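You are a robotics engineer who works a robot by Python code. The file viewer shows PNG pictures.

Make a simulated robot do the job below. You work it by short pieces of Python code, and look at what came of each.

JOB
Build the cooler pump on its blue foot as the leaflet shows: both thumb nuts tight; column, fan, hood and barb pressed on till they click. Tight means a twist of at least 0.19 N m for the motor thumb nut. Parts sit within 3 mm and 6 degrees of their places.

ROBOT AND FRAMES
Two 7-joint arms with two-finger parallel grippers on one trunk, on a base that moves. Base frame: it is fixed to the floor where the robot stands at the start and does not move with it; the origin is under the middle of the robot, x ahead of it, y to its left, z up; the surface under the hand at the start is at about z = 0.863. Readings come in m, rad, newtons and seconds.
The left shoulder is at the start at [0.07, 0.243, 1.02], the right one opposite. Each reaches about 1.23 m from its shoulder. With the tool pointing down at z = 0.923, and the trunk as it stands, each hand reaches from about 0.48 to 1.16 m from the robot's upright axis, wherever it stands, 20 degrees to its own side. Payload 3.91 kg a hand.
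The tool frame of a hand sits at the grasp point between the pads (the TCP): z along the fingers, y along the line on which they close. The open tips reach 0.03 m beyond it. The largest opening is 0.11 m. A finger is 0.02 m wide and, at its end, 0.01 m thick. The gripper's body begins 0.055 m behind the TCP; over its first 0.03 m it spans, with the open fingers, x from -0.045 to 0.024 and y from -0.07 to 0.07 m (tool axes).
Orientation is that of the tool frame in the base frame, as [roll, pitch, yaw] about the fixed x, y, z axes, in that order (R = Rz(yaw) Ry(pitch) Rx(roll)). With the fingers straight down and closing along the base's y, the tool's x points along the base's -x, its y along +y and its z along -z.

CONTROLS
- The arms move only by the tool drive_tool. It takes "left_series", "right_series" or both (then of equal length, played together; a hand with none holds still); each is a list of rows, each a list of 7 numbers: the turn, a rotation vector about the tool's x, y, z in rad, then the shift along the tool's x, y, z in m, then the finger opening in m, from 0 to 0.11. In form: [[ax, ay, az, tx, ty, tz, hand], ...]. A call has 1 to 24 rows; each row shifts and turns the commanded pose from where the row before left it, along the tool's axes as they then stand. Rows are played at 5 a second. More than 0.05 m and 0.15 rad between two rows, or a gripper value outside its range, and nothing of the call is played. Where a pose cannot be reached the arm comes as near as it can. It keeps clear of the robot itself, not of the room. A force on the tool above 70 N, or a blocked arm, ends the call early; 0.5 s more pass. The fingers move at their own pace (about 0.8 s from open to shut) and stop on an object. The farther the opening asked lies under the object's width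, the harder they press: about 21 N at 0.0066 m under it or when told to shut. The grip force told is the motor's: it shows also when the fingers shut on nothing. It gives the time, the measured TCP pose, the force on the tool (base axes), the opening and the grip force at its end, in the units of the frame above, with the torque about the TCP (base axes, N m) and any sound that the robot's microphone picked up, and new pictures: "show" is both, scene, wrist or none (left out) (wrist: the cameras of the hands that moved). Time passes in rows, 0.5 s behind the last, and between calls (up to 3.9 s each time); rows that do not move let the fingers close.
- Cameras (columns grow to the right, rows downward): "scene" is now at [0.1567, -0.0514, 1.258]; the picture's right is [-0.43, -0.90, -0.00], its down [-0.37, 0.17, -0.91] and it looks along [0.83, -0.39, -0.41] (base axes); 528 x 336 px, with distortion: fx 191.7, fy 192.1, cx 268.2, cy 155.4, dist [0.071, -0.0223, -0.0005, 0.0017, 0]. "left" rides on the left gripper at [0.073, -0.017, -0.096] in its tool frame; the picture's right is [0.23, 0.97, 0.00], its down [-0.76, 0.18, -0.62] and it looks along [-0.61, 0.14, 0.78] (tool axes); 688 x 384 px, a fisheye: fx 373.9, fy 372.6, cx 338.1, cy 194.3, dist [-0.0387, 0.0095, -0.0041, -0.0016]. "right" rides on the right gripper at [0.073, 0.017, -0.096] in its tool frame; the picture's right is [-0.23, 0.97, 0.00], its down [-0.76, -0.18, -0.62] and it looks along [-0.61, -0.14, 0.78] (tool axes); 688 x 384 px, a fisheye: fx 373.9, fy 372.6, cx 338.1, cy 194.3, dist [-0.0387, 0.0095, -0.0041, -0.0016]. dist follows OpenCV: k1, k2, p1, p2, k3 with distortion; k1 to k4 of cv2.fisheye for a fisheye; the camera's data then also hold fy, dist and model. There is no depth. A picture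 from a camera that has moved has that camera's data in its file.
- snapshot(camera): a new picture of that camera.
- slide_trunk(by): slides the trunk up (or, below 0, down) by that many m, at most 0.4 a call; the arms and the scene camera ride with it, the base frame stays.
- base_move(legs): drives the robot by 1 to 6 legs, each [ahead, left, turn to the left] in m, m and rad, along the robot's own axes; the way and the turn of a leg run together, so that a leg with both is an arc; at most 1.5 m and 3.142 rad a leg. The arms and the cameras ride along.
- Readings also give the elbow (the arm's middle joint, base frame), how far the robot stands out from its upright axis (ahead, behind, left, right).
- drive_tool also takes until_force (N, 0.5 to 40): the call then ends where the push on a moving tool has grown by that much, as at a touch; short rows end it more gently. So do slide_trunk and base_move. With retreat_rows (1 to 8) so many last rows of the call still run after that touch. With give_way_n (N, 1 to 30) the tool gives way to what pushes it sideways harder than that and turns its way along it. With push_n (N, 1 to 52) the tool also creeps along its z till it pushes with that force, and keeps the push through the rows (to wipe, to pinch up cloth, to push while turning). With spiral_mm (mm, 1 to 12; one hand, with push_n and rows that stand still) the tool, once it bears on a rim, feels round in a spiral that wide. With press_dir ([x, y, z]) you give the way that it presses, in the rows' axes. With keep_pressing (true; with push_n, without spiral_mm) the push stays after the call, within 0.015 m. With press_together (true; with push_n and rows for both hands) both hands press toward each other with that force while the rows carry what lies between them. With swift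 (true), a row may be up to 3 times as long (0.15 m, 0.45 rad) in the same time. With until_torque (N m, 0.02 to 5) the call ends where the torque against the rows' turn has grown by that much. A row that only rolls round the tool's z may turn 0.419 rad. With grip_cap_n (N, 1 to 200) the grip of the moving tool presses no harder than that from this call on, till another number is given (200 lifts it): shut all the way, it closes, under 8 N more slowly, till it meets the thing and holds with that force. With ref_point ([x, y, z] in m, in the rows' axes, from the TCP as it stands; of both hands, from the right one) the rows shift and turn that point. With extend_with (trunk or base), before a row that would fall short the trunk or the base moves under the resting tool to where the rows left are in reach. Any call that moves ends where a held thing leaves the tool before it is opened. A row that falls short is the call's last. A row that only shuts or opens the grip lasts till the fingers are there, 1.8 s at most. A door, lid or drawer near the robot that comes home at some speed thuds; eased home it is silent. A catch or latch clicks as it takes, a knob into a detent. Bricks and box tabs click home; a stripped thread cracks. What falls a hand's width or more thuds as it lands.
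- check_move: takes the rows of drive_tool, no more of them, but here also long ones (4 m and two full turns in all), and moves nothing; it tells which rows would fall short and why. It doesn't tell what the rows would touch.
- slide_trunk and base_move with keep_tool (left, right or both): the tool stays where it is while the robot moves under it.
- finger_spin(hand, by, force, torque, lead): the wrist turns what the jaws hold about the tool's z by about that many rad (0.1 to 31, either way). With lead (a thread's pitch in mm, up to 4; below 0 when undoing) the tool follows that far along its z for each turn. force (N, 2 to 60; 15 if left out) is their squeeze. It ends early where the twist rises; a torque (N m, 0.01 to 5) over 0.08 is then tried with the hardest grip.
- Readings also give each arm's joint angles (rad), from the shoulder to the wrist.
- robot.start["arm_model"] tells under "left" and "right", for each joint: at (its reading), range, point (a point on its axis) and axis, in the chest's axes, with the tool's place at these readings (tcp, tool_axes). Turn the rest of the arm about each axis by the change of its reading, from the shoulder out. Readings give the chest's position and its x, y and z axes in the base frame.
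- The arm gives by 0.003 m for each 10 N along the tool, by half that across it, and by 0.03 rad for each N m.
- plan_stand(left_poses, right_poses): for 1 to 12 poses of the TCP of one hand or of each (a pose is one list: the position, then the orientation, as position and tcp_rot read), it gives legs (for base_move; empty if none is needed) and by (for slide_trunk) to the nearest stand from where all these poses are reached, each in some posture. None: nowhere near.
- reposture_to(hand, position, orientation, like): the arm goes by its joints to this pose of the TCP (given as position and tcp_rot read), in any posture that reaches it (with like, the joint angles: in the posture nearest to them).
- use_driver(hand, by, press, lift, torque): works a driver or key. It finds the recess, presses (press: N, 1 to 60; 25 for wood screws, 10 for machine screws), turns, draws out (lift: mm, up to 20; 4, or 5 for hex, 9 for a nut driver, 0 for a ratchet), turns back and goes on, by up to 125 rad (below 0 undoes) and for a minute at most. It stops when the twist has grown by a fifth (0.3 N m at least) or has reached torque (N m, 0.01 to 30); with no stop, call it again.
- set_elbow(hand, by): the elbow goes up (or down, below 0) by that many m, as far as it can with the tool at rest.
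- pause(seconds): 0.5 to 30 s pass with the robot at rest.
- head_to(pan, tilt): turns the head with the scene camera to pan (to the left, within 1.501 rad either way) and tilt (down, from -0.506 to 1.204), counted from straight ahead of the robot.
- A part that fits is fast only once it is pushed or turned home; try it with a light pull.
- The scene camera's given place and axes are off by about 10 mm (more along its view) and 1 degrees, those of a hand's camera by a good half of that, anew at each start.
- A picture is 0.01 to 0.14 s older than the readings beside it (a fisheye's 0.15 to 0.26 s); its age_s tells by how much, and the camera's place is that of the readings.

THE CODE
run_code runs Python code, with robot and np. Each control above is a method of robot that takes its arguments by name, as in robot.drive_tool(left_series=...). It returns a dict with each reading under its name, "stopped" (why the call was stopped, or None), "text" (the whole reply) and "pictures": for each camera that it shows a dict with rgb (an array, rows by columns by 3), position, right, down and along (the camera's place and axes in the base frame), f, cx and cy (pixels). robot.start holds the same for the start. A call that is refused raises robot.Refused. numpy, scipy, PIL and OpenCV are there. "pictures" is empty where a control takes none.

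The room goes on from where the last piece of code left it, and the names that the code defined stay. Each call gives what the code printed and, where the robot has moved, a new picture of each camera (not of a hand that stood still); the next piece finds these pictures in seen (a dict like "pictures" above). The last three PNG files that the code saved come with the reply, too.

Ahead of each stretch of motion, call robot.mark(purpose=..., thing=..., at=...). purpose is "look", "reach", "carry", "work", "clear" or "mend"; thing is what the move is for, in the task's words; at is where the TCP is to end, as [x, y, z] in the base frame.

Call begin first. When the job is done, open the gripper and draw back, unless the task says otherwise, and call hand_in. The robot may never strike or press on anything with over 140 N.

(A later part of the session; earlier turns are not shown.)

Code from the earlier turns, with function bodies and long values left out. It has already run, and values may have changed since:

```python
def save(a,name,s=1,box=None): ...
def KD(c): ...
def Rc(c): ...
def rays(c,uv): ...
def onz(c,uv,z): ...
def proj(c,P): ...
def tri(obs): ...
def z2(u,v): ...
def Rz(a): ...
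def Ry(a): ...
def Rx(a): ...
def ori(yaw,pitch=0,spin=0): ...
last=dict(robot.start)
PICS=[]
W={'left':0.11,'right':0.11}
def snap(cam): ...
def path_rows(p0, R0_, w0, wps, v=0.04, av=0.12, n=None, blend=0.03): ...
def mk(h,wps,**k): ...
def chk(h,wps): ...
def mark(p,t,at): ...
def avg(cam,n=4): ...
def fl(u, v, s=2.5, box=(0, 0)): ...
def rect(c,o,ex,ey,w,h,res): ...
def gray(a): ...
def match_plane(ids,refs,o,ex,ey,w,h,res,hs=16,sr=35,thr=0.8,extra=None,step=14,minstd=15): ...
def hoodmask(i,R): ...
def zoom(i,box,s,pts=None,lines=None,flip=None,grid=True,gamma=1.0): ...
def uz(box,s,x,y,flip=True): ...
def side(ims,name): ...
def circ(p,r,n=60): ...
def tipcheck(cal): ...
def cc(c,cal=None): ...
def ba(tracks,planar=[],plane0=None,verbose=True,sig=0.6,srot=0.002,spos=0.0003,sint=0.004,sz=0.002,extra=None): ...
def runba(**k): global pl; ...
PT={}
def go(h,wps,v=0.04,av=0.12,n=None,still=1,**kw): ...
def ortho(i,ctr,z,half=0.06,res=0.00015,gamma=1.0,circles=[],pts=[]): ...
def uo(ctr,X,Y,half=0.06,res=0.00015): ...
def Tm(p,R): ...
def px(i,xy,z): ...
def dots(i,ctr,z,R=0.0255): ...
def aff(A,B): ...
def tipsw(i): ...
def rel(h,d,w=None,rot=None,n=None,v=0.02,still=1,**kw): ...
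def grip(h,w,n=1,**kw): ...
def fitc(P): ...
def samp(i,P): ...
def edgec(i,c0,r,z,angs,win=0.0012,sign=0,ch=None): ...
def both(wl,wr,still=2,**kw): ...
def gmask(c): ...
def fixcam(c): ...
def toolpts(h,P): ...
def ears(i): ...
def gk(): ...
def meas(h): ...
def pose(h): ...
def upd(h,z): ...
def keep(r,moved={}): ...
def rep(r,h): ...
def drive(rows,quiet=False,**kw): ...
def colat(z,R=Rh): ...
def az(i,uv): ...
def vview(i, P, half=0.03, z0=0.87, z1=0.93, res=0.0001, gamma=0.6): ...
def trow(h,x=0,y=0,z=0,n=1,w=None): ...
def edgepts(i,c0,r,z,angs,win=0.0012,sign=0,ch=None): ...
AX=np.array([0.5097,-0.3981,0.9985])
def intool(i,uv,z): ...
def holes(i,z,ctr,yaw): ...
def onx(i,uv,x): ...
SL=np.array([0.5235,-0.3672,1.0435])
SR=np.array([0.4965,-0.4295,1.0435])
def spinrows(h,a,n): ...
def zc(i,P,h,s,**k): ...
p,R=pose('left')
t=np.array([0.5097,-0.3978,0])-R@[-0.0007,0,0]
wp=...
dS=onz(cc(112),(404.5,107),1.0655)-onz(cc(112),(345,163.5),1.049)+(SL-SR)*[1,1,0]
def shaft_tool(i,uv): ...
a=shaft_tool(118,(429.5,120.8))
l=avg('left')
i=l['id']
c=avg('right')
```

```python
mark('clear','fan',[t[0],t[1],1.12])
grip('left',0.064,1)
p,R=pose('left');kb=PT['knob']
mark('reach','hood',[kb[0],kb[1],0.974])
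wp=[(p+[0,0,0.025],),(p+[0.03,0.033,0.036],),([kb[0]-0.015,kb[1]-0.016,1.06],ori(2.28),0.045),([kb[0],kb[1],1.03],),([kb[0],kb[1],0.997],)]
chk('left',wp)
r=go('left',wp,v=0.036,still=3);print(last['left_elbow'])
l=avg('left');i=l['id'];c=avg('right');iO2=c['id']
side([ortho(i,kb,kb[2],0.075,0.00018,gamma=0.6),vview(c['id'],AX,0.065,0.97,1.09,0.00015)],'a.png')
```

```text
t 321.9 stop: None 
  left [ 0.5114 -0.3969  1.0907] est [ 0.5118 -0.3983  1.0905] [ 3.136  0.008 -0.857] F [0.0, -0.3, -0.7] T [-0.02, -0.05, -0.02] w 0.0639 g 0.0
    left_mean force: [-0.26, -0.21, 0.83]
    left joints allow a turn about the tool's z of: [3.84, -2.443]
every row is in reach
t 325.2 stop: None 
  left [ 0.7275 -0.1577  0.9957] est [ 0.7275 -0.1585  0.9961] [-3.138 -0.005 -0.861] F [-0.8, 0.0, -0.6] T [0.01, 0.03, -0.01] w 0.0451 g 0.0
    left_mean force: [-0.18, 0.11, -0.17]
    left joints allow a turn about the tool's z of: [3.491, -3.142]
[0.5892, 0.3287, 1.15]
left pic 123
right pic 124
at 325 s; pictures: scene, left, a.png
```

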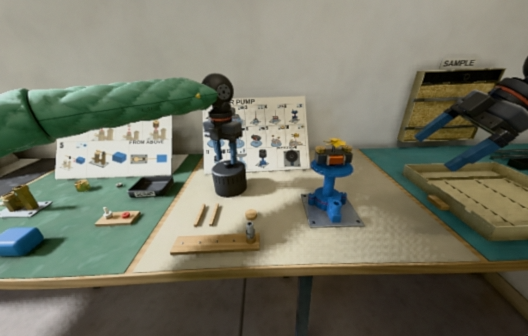

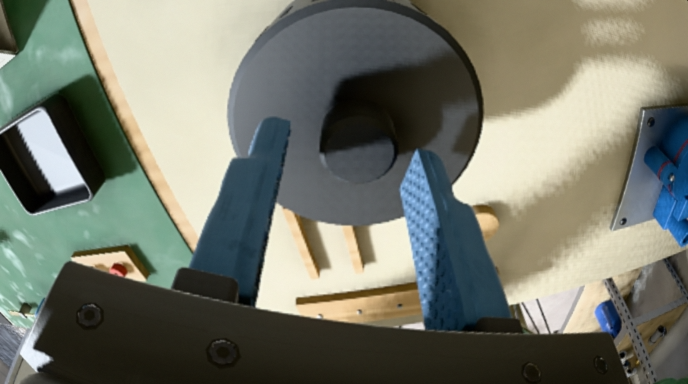

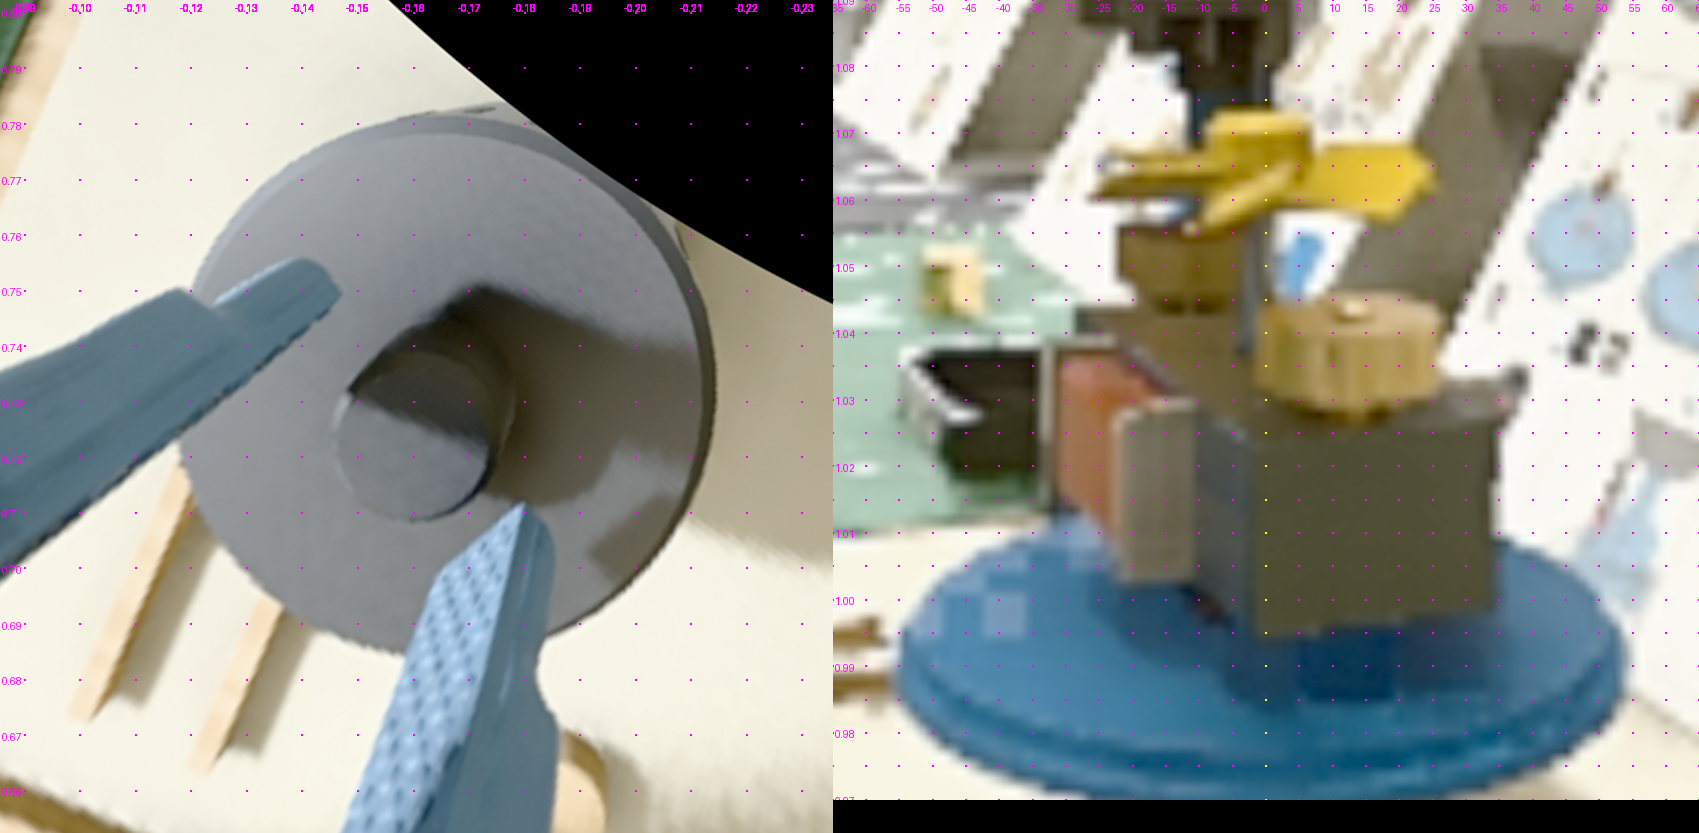

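```python
print(pose('left'), W)
print(PT)
```

```text
(array([ 0.728 , -0.1584,  0.9959]), array([[ 0.6517, -0.7585,  0.006 ],
       [-0.7585, -0.6517, -0.0015],
       [ 0.005 , -0.0036, -1.    ]])) {'left': 0.045, 'right': 0.11}
{'outlet': array([ 0.4479, -0.3713,  0.894 ]), 'scrFL': array([ 0.4618, -0.3135,  0.8692]), 'scrFR': array([ 0.4156, -0.4203,  0.8684]), 'plFL': array([ 0.4554, -0.2991,  0.8673]), 'plFR': array([ 0.4006, -0.4256,  0.8677]), 'plBL': array([ 0.5809, -0.354 ,  0.8666]), 'strainer': array([ 0.571 , -0.1741,  0.8758]), 'bush': array([0.5468, 0.0102, 0.8871]), 'fan': array([ 0.6655, -0.3039,  0.874 ]), 'knob': array([ 0.7274, -0.1605,  0.9581]), 'm1': array([ 0.6382, -0.671 ,  0.8873]), 'm2': array([ 0.6662, -0.6902,  0.8873]), 'm3': array([ 0.6946, -0.7092,  0.887 ]), 'ear1': array([ 0.6686, -0.5352,  0.8618]), 'st0': array([ 0.5696, -0.1735,  0.8799]), 'st1': array([ 0.5928, -0.174 ,  0.8795]), 'st2': array([ 0.5464, -0.1733,  0.8798]), 'st3': array([ 0.5672, -0.1503,  0.881 ]), 'st4': array([ 0.5673, -0.1968,  0.8794]), 'ear2': array([ 0.7467, -0.5837,  0.8622]), 'shaft': array([ 0.5853, -0.5653,  1.0481]), 'cEarL': array([ 0.4396, -0.5007,  0.8655]), 'cOut': array([ 0.362 , -0.5261,  0.888 ]), 'cHole': array([ 0.4281, -0.5431,  0.9644]), 'cStudL': array([ 0.4374, -0.5122,  1.0093]), 'washer': array([ 0.5254, -0.0349,  0.8745]), 'nut1': array([ 0.5197, -0.073 ,  0.885 ]), 'nut2': array([ 0.4947, -0.1079,  0.8849]), 'barb': array([ 0.4789, -0.144 ,  0.923 ]), 'rackFL': array([0.5292, 0.0294, 0.8718]), 'rackBL': array([0.5692, 0.0122, 0.8719])}
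at 325 s; pictures: none, as the robot has not moved
```

```python
f=edgec(123,(0.7238,-0.1598),0.0145,0.958,[(0,360)],win=0.002)
side([zoom(123,(0,0,688,384),1.5),ortho(123,(0.7238,-0.1598),0.958,half=0.03,res=0.0001,circles=[(f[0],f[1],f[2])])],'a.png')
ortho(123,(0.7238,-0.1598),0.942,half=0.075,res=0.0002,circles=[(f[0],f[1],0.055)]).save('b.png')
print(PICS[123]['tp'])
```

```text
circle [ 0.7239 -0.1605  0.0152] n 104 of 120 sd 0.58
[ 0.728  -0.1584  0.9959]
at 325 s; pictures: a.png, b.png
```

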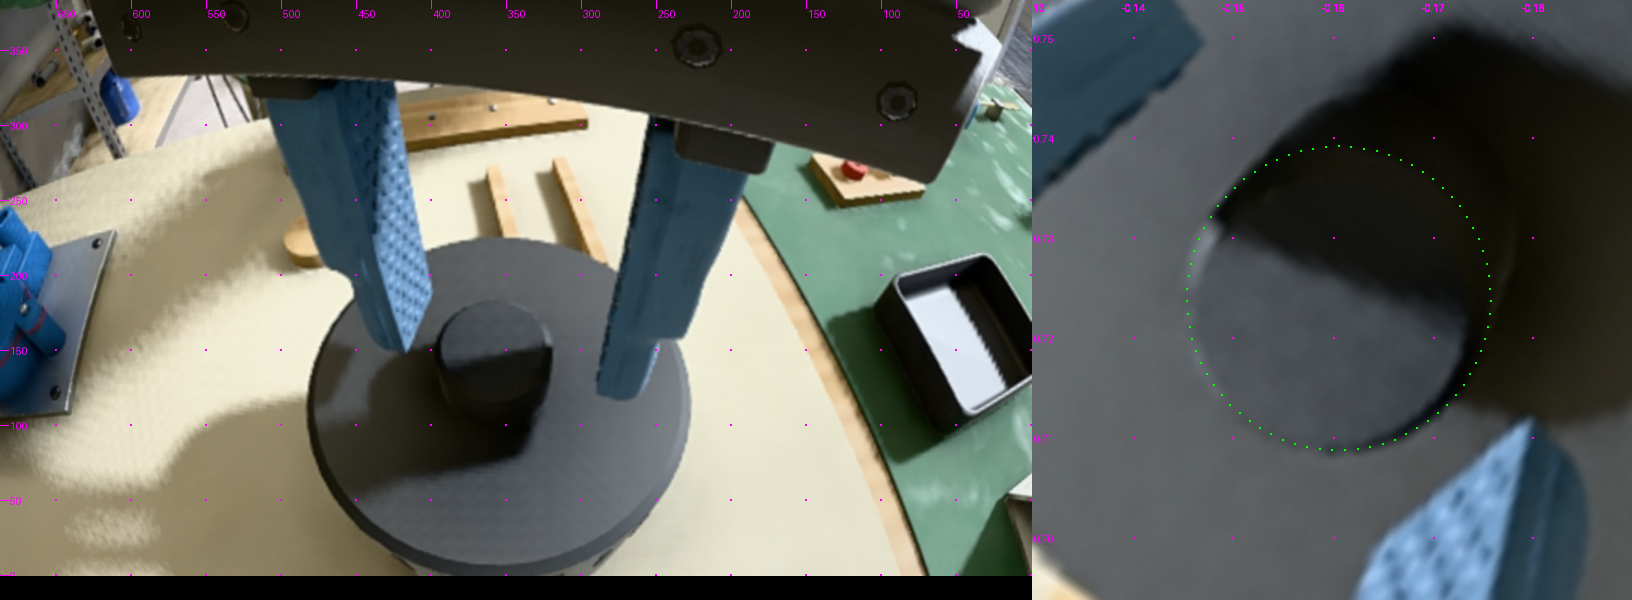

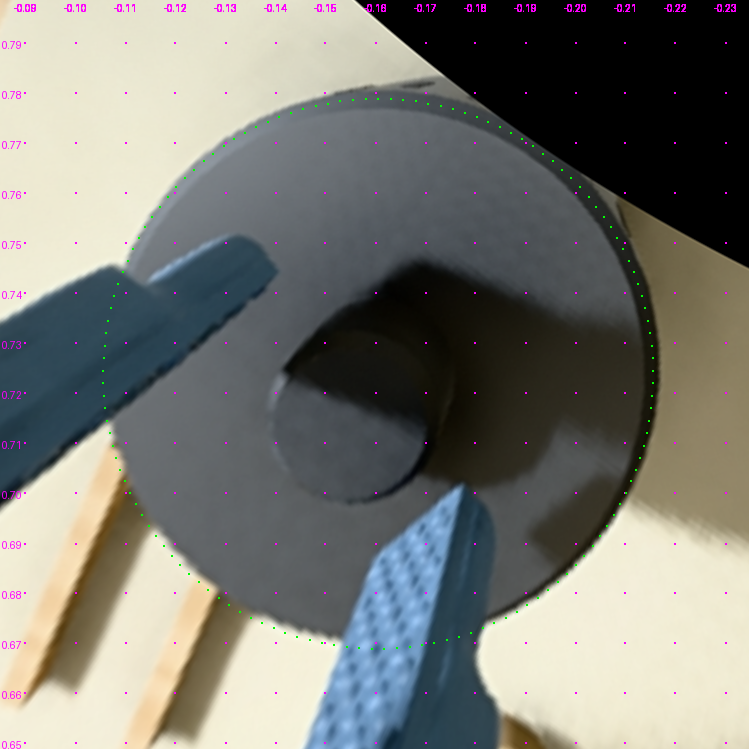

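```python
mark('reach','hood',(0.725,-0.1612,0.975))
r=go('left',[((0.7255,-0.1608,0.989),ori(2.28),0.045),((0.725,-0.1612,0.9765),None,0.045)],v=0.006,still=2,until_force=4)
c=avg('left');i=c['id'];print(pose('left')[0])
side([zoom(i,(0,0,688,384),1.5),ortho(i,(0.725,-0.1612),0.958,half=0.03,res=0.0001,gamma=0.6,circles=[(0.725,-0.1612,0.015)])],'a.png')
ortho(i,(0.725,-0.1612),0.942,half=0.075,res=0.0002,circles=[(0.725,-0.1612,0.055)]).save('b.png')
```

```text
t 326.9 stop: None 
  left [ 0.7253 -0.1617  0.9758] est [ 0.7251 -0.1614  0.9762] [-3.14  -0.005 -0.861] F [-0.4, 0.9, 1.4] T [0.02, 0.04, -0.01] w 0.0451 g 0.0
    left_mean force: [-0.12, 0.48, 0.68]
    left joints allow a turn about the tool's z of: [3.491, -3.142]
left pic 125
[ 0.726  -0.1618  0.9767]
at 327 s; pictures: scene, left, a.png, b.png
```

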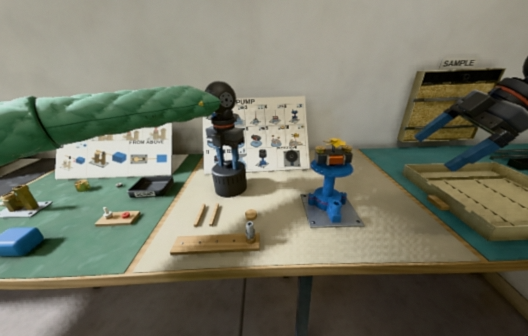

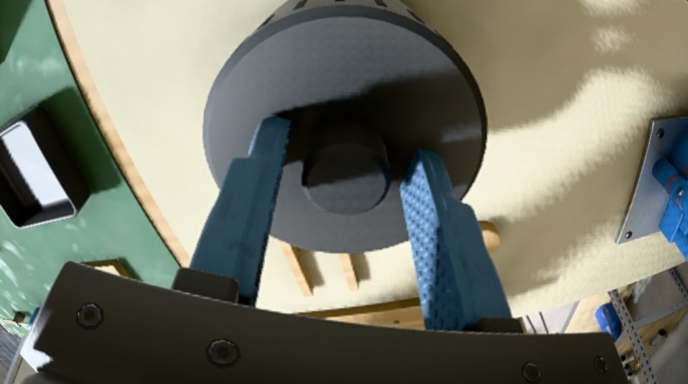

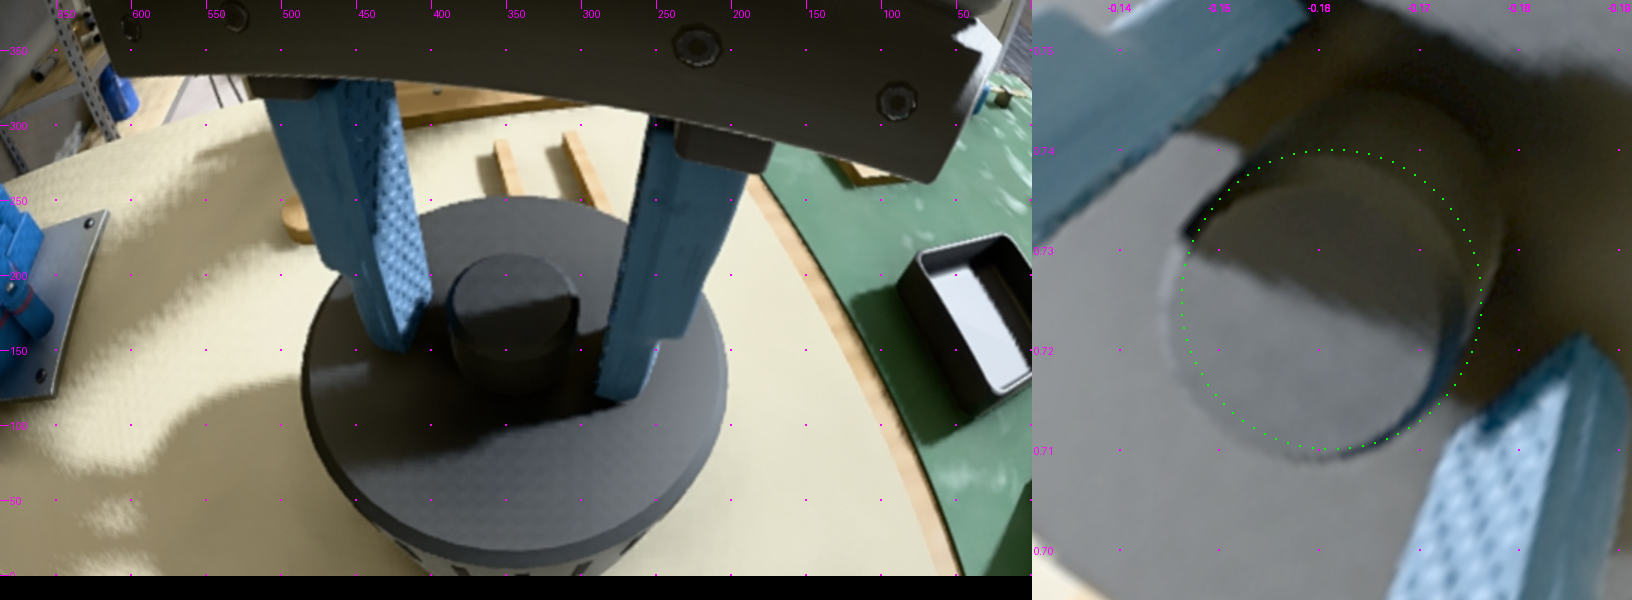

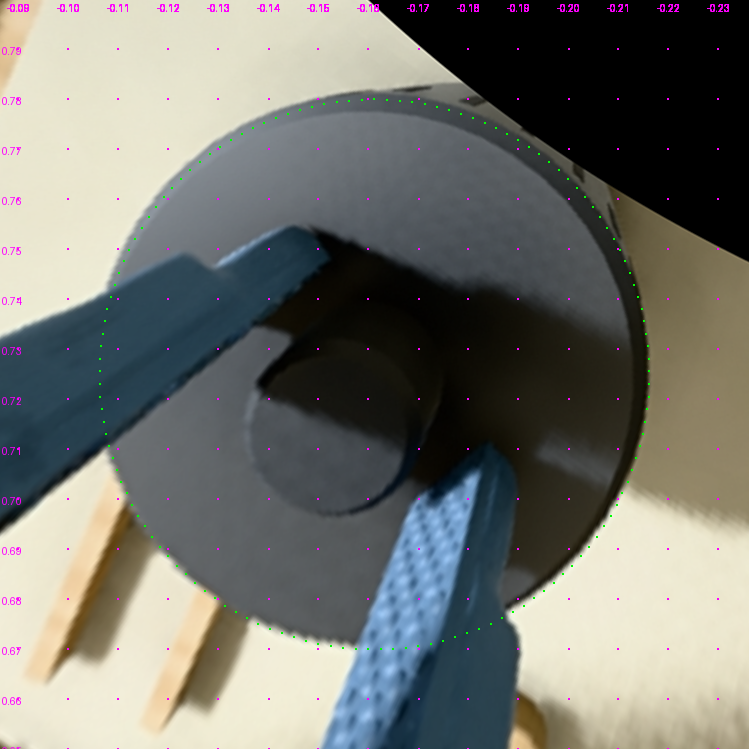

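```python
r=go('left',[((0.7255,-0.1608,0.9742),ori(2.28),0.038)],v=0.003,still=0)
r=grip('left',0.0,n=2)
c=avg('left');i=c['id'];print(pose('left')[0])
side([zoom(i,(0,0,688,384),1.5),ortho(i,(0.725,-0.1612),0.942,half=0.075,res=0.00025,circles=[(0.725,-0.1612,0.055)])],'a.png')
print(last['text'] if isinstance(last,dict) and 'text' in last else last.keys())
chk('left',[((0.7255,-0.1608,1.03),None,0),((0.66,-0.23,1.18),None,0),((0.59,-0.31,1.205),None,0),((AX[0],AX[1],1.205),None,0),((AX[0],AX[1],1.105),None,0)])
```

```text
t 327.5 stop: None 
  left [ 0.7255 -0.1612  0.9757] est [ 0.7255 -0.1609  0.9747] [-3.141  0.    -0.862] F [2.1, -1.4, 5.5] T [0.0, -0.12, 0.04] w 0.0382 g 0.3
    left joints allow a turn about the tool's z of: [3.491, -3.142]
t 328.5 stop: None 
  left [ 0.7254 -0.1621  0.9769] est [ 0.7255 -0.1613  0.9754] [-3.141  0.    -0.862] F [0.4, -3.0, 6.4] T [-0.01, -0.1, 0.0] w 0.0292 g 21.3
    left_mean force: [1.3, -2.06, 6.49]
    left joints allow a turn about the tool's z of: [3.491, -3.142]
left pic 126
[ 0.7258 -0.1617  0.9762]
taken
every row is in reach
at 329 s; pictures: scene, left, a.png
```

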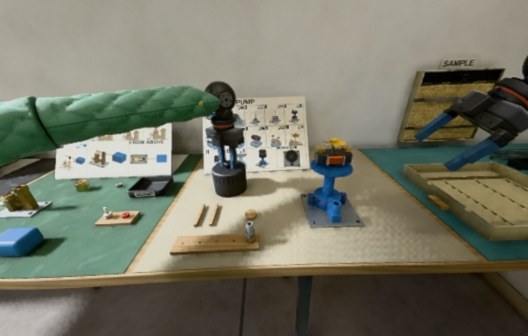

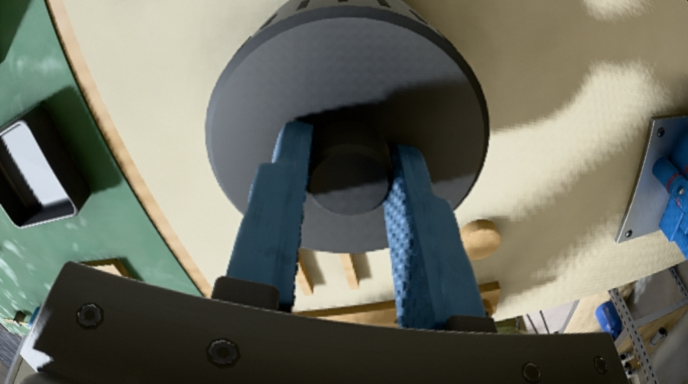

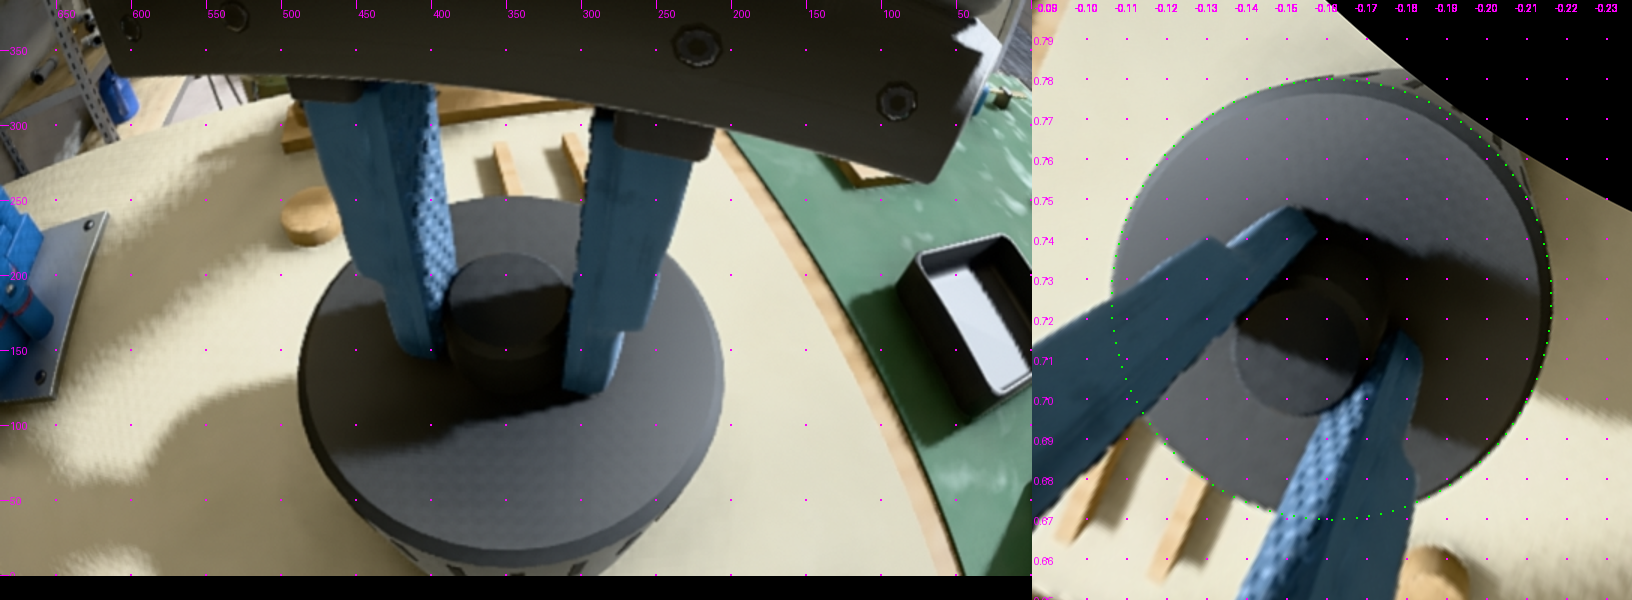

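```python
mark('carry','hood',(AX[0],AX[1],1.108))
r=go('left',[((0.7255,-0.1612,1.0),ori(2.28),0),((0.715,-0.172,1.08),None,0),((0.675,-0.215,1.165),None,0),((0.61,-0.288,1.203),None,0),((0.53,-0.376,1.203),None,0),((AX[0],AX[1],1.198),None,0)],v=0.028,still=3)
c=avg('left');i=c['id'];j=avg('right')['id'];print(pose('left')[0])
side([zoom(i,(0,0,688,384),1.5),ortho(i,pose('left')[0],pose('left')[0][2]-0.034,half=0.075,res=0.00025,circles=[(*pose('left')[0][:2],0.055)])],'a.png')
side([zoom(j,(0,0,688,384),1.5),vview(j,AX,0.075,0.97,1.2,0.00025)],'b.png')
```

```text
t 333.0 stop: None 
  left [ 0.5084 -0.3989  1.1984] est [ 0.5088 -0.3987  1.1983] [ 3.14   0.005 -0.862] F [0.7, 0.2, -0.9] T [0.04, 0.02, -0.03] w 0.0292 g 21.1
    left_mean force: [-0.07, 0.05, -1.41]
    left joints allow a turn about the tool's z of: [3.84, -2.443]
left pic 127
right pic 128
[ 0.5096 -0.3989  1.1986]
at 333 s; pictures: scene, left, a.png, b.png
```

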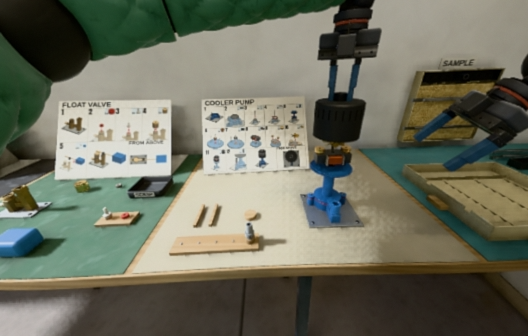

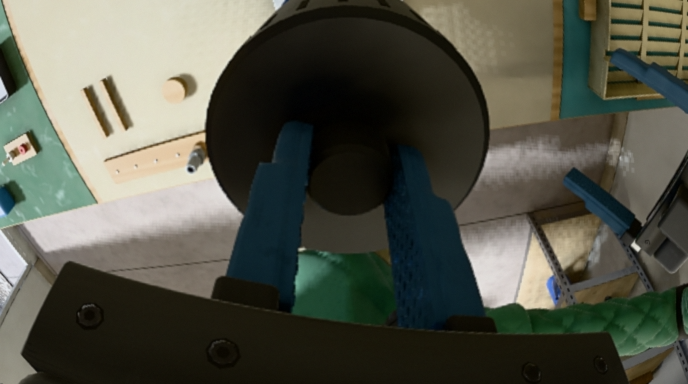

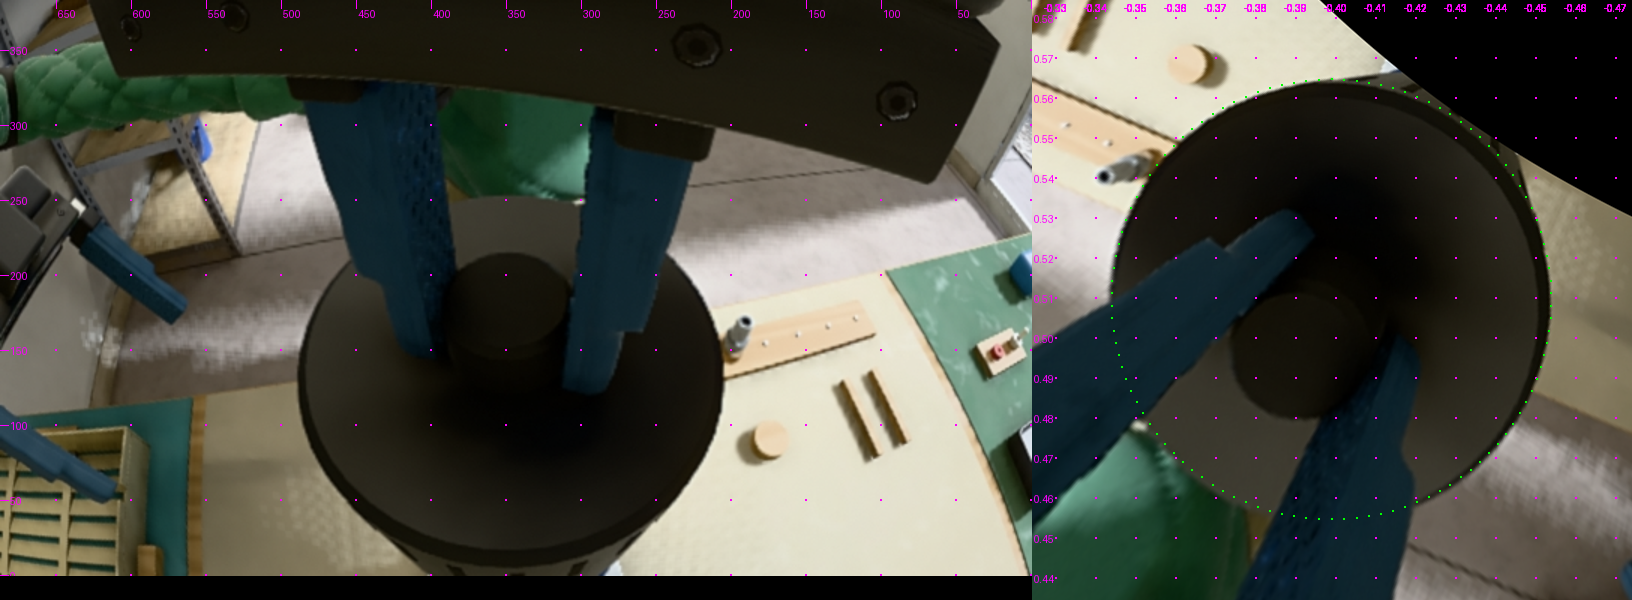

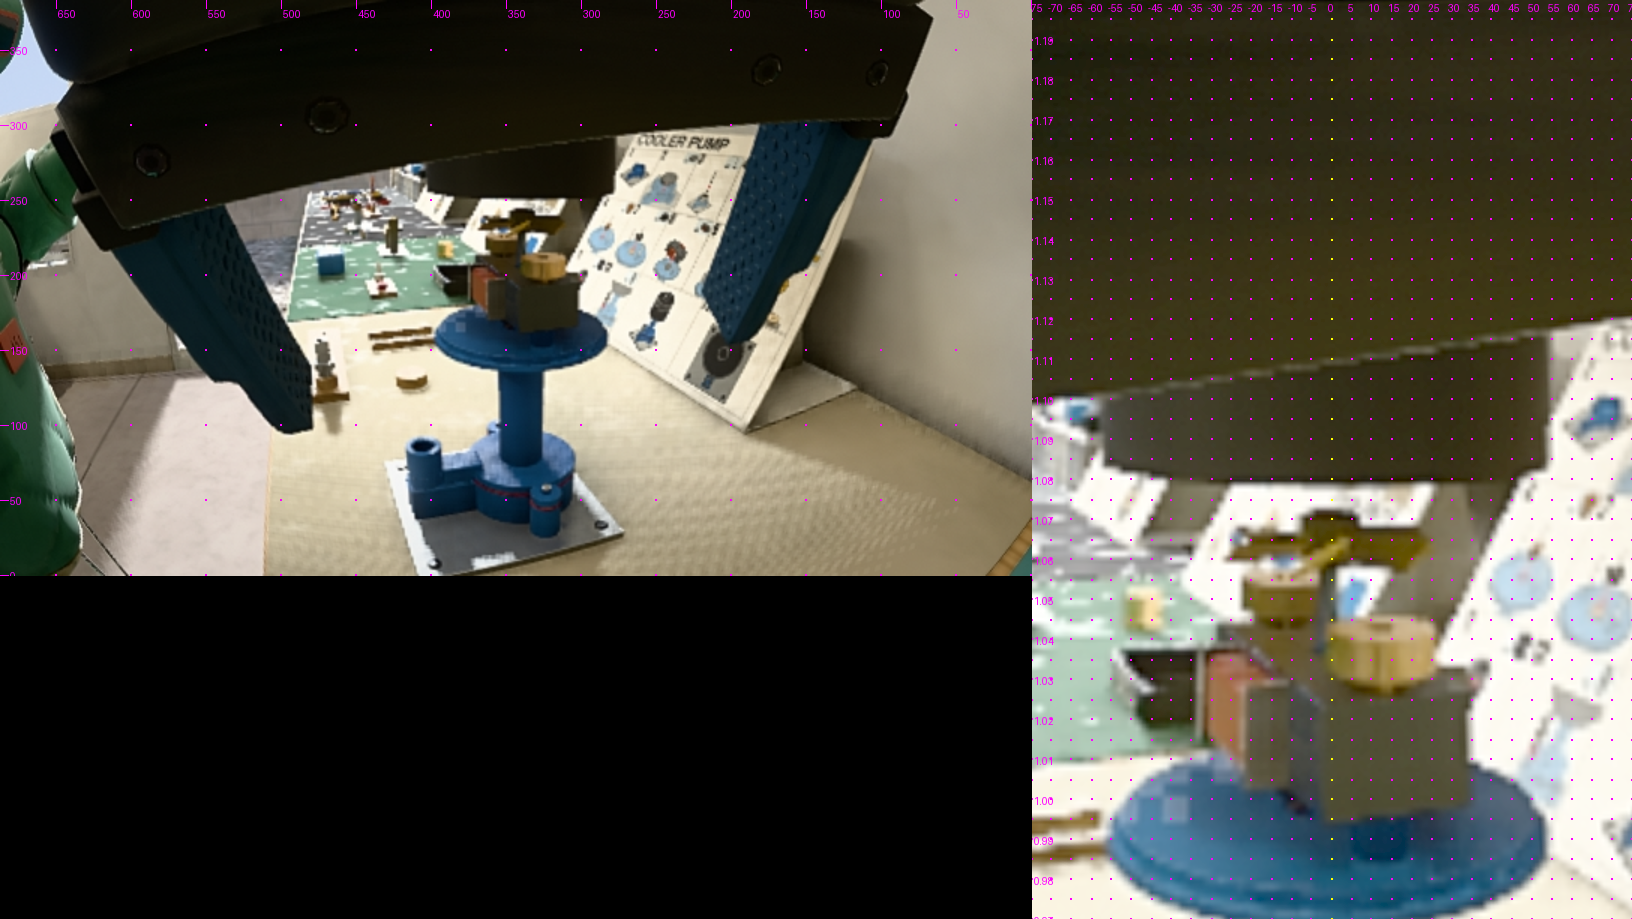

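```python
r=go('left',[((AX[0]+0.0003,AX[1]-0.0002,1.18),ori(2.28),0),((AX[0]+0.0003,AX[1]-0.0002,1.1175),ori(2.28),0)],v=0.005,still=2,until_force=4)
j=avg('right')['id'];k=avg('scene',8)['id'];print(pose('left')[0])
side([vview(j,AX,0.075,0.96,1.09,0.0002),vview(k,AX,0.075,0.96,1.09,0.0002)],'b.png')
```

```text
t 337.2 stop: None 
  left [ 0.5085 -0.3982  1.1164] est [ 0.5089 -0.3982  1.1167] [ 3.14   0.005 -0.86 ] F [-0.1, -0.8, -0.5] T [-0.01, 0.02, -0.01] w 0.0292 g 20.7
    left_mean force: [0.1, 0.17, -1.72]
    left joints allow a turn about the tool's z of: [3.84, -2.443]
right pic 129
scene pic 130
[ 0.5089 -0.3982  1.1167]
at 337 s; pictures: scene, left, b.png
```

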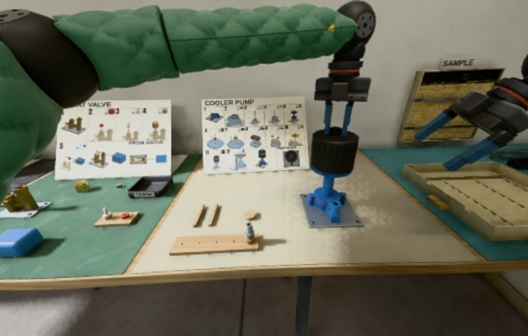

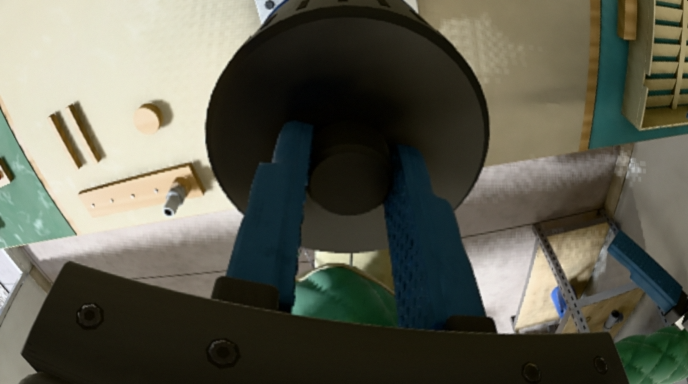

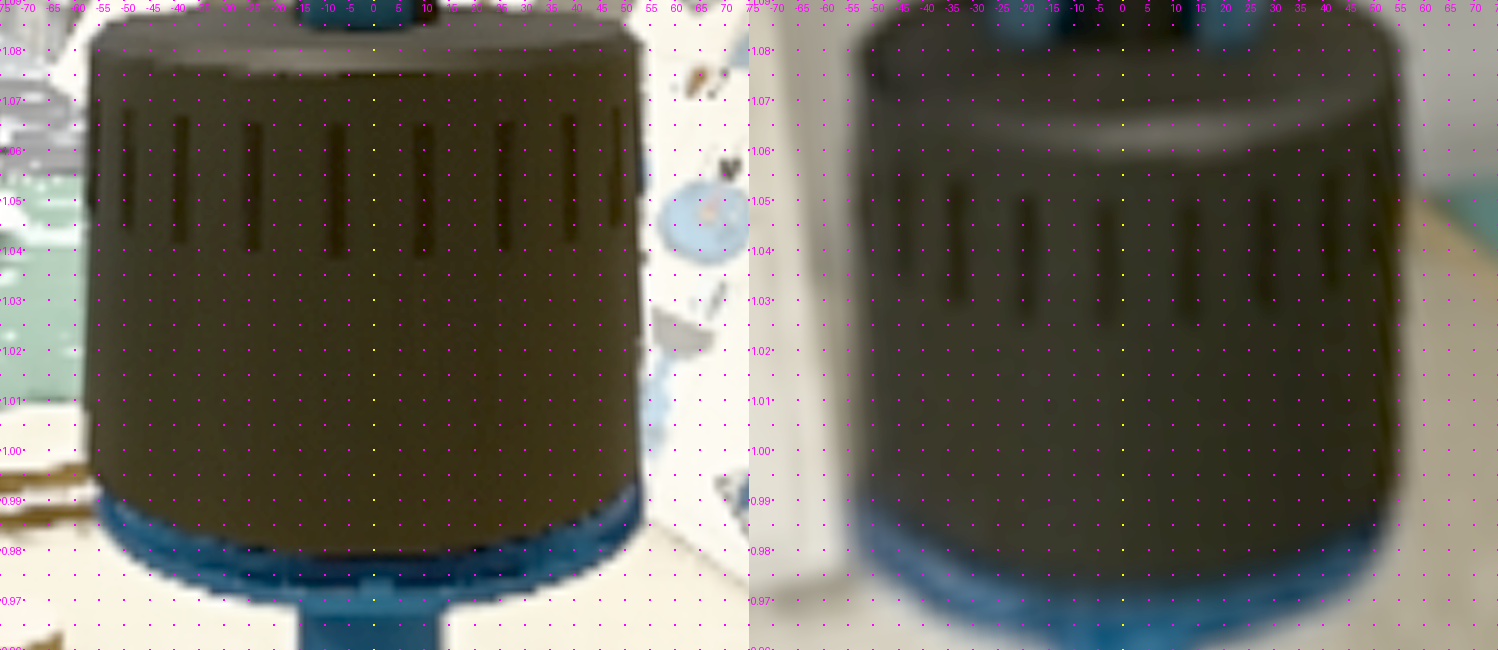

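```python
p=pose('left')[0]
mark('work','hood',(AX[0],AX[1],1.107))
r=go('left',[(p+[0.0014,-0.0002,-0.002],None,0),(p+[0.0014,-0.0002,-0.013],None,0)],v=0.0012,still=2,until_force=6)
j=avg('right')['id'];print(pose('left')[0])
side([vview(j,AX,0.075,0.96,1.09,0.00015)],'b.png')
```

```text
t 339.6 stop: stopped in row 9 (left hand): the force on the tool changed by as much as was asked; the commanded pose now lies on the row's line, as far along as the tool got 
  left [ 0.5097 -0.3976  1.1101] est [ 0.5097 -0.3976  1.1101] [ 3.14   0.003 -0.862] F [-3.0, 0.5, -1.5] T [-0.08, -0.04, -0.02] w 0.0292 g 21.0
    left joints allow a turn about the tool's z of: [3.84, -2.443]
    heard: snap
right pic 131
[ 0.5097 -0.3976  1.1101]
at 340 s; pictures: scene, left, b.png
```

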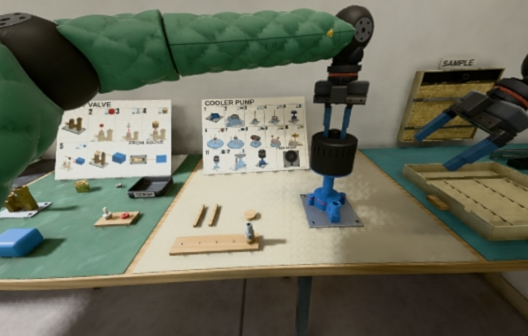

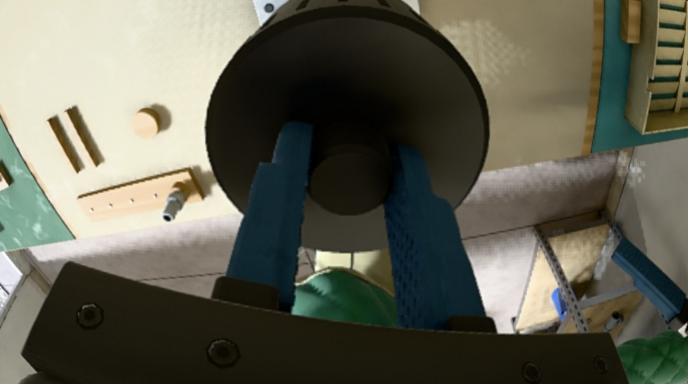

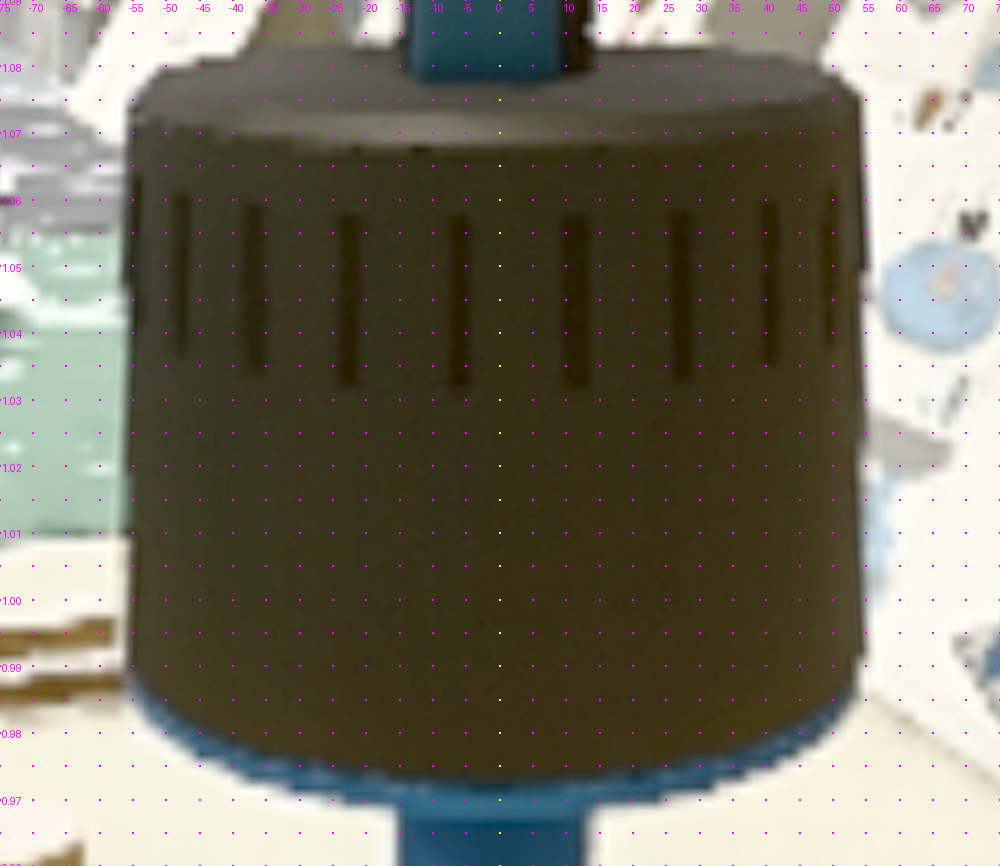

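```python
r=drive({'left':trow('left',z=-0.003,n=4)+trow('left',n=2)},until_force=5)
j=avg('right')['id'];print(pose('left')[0])
side([vview(131,AX,0.075,0.96,1.09,0.0002),vview(j,AX,0.075,0.96,1.09,0.0002)],'b.png')
```

```text
t 340.5 stop: stopped in row 2 (left hand): the force on the tool changed by as much as was asked; the commanded pose now lies on the row's line, as far along as the tool got 
  left [ 0.5097 -0.3976  1.1101] est [ 0.5097 -0.3976  1.1101] [ 3.14   0.003 -0.862] F [-3.9, 1.6, -0.7] T [-0.05, -0.04, -0.02] w 0.0292 g 20.7
    left joints allow a turn about the tool's z of: [3.84, -2.443]
right pic 132
[ 0.5097 -0.3976  1.1101]
at 341 s; pictures: scene, b.png
```

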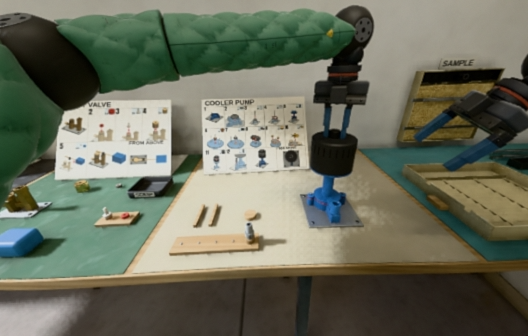

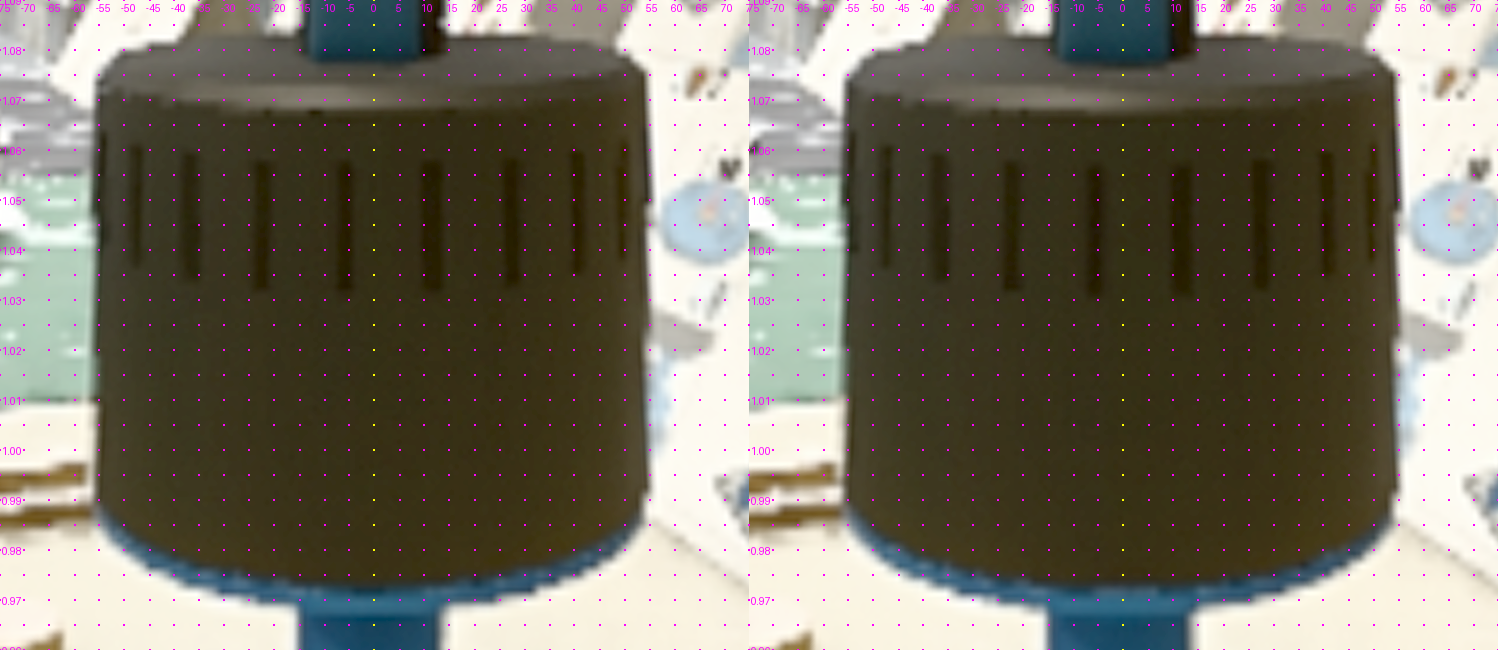

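```python
B=PT['barb'].copy();O=np.array([0.4479,-0.3713,0.9225])
p0,R0=pose('left')
for yaw,pit in [(-0.41,40),(-0.41,32),(-0.7,40)]:
    R=ori(yaw,np.radians(pit));g=np.array([B[0],B[1],0.916])-0.018*R[:,2];o=np.array([O[0],O[1],0.947])-0.018*R[:,2]
    print(yaw,pit,g,o)
    chk('left',[(p0+[0,0,0.035],None,0.045),((0.50,-0.27,1.12),ori(0.9,np.radians(15)),0.04),(g-0.04*R[:,2]+[0,0,0.01],R,0.04),(g,R,0.04),(g+[0,0,0.07],R,0),(o+[0,0,0.04],R,0),(o,R,0)])
side([zoom(129,(150,30,300,310),4),vview(129,B,0.03,0.86,0.935,0.0001),zc(132,B,20,15)],'a.png')
```

```text
-0.41 40 [ 0.4683 -0.1394  0.9298] [ 0.4373 -0.3667  0.9608]
every row is in reach
-0.41 32 [ 0.4701 -0.1402  0.9313] [ 0.4392 -0.3675  0.9623]
every row is in reach
-0.7 40 [ 0.47   -0.1365  0.9298] [ 0.4391 -0.3638  0.9608]
every row is in reach
at 341 s; pictures: scene, a.png
```

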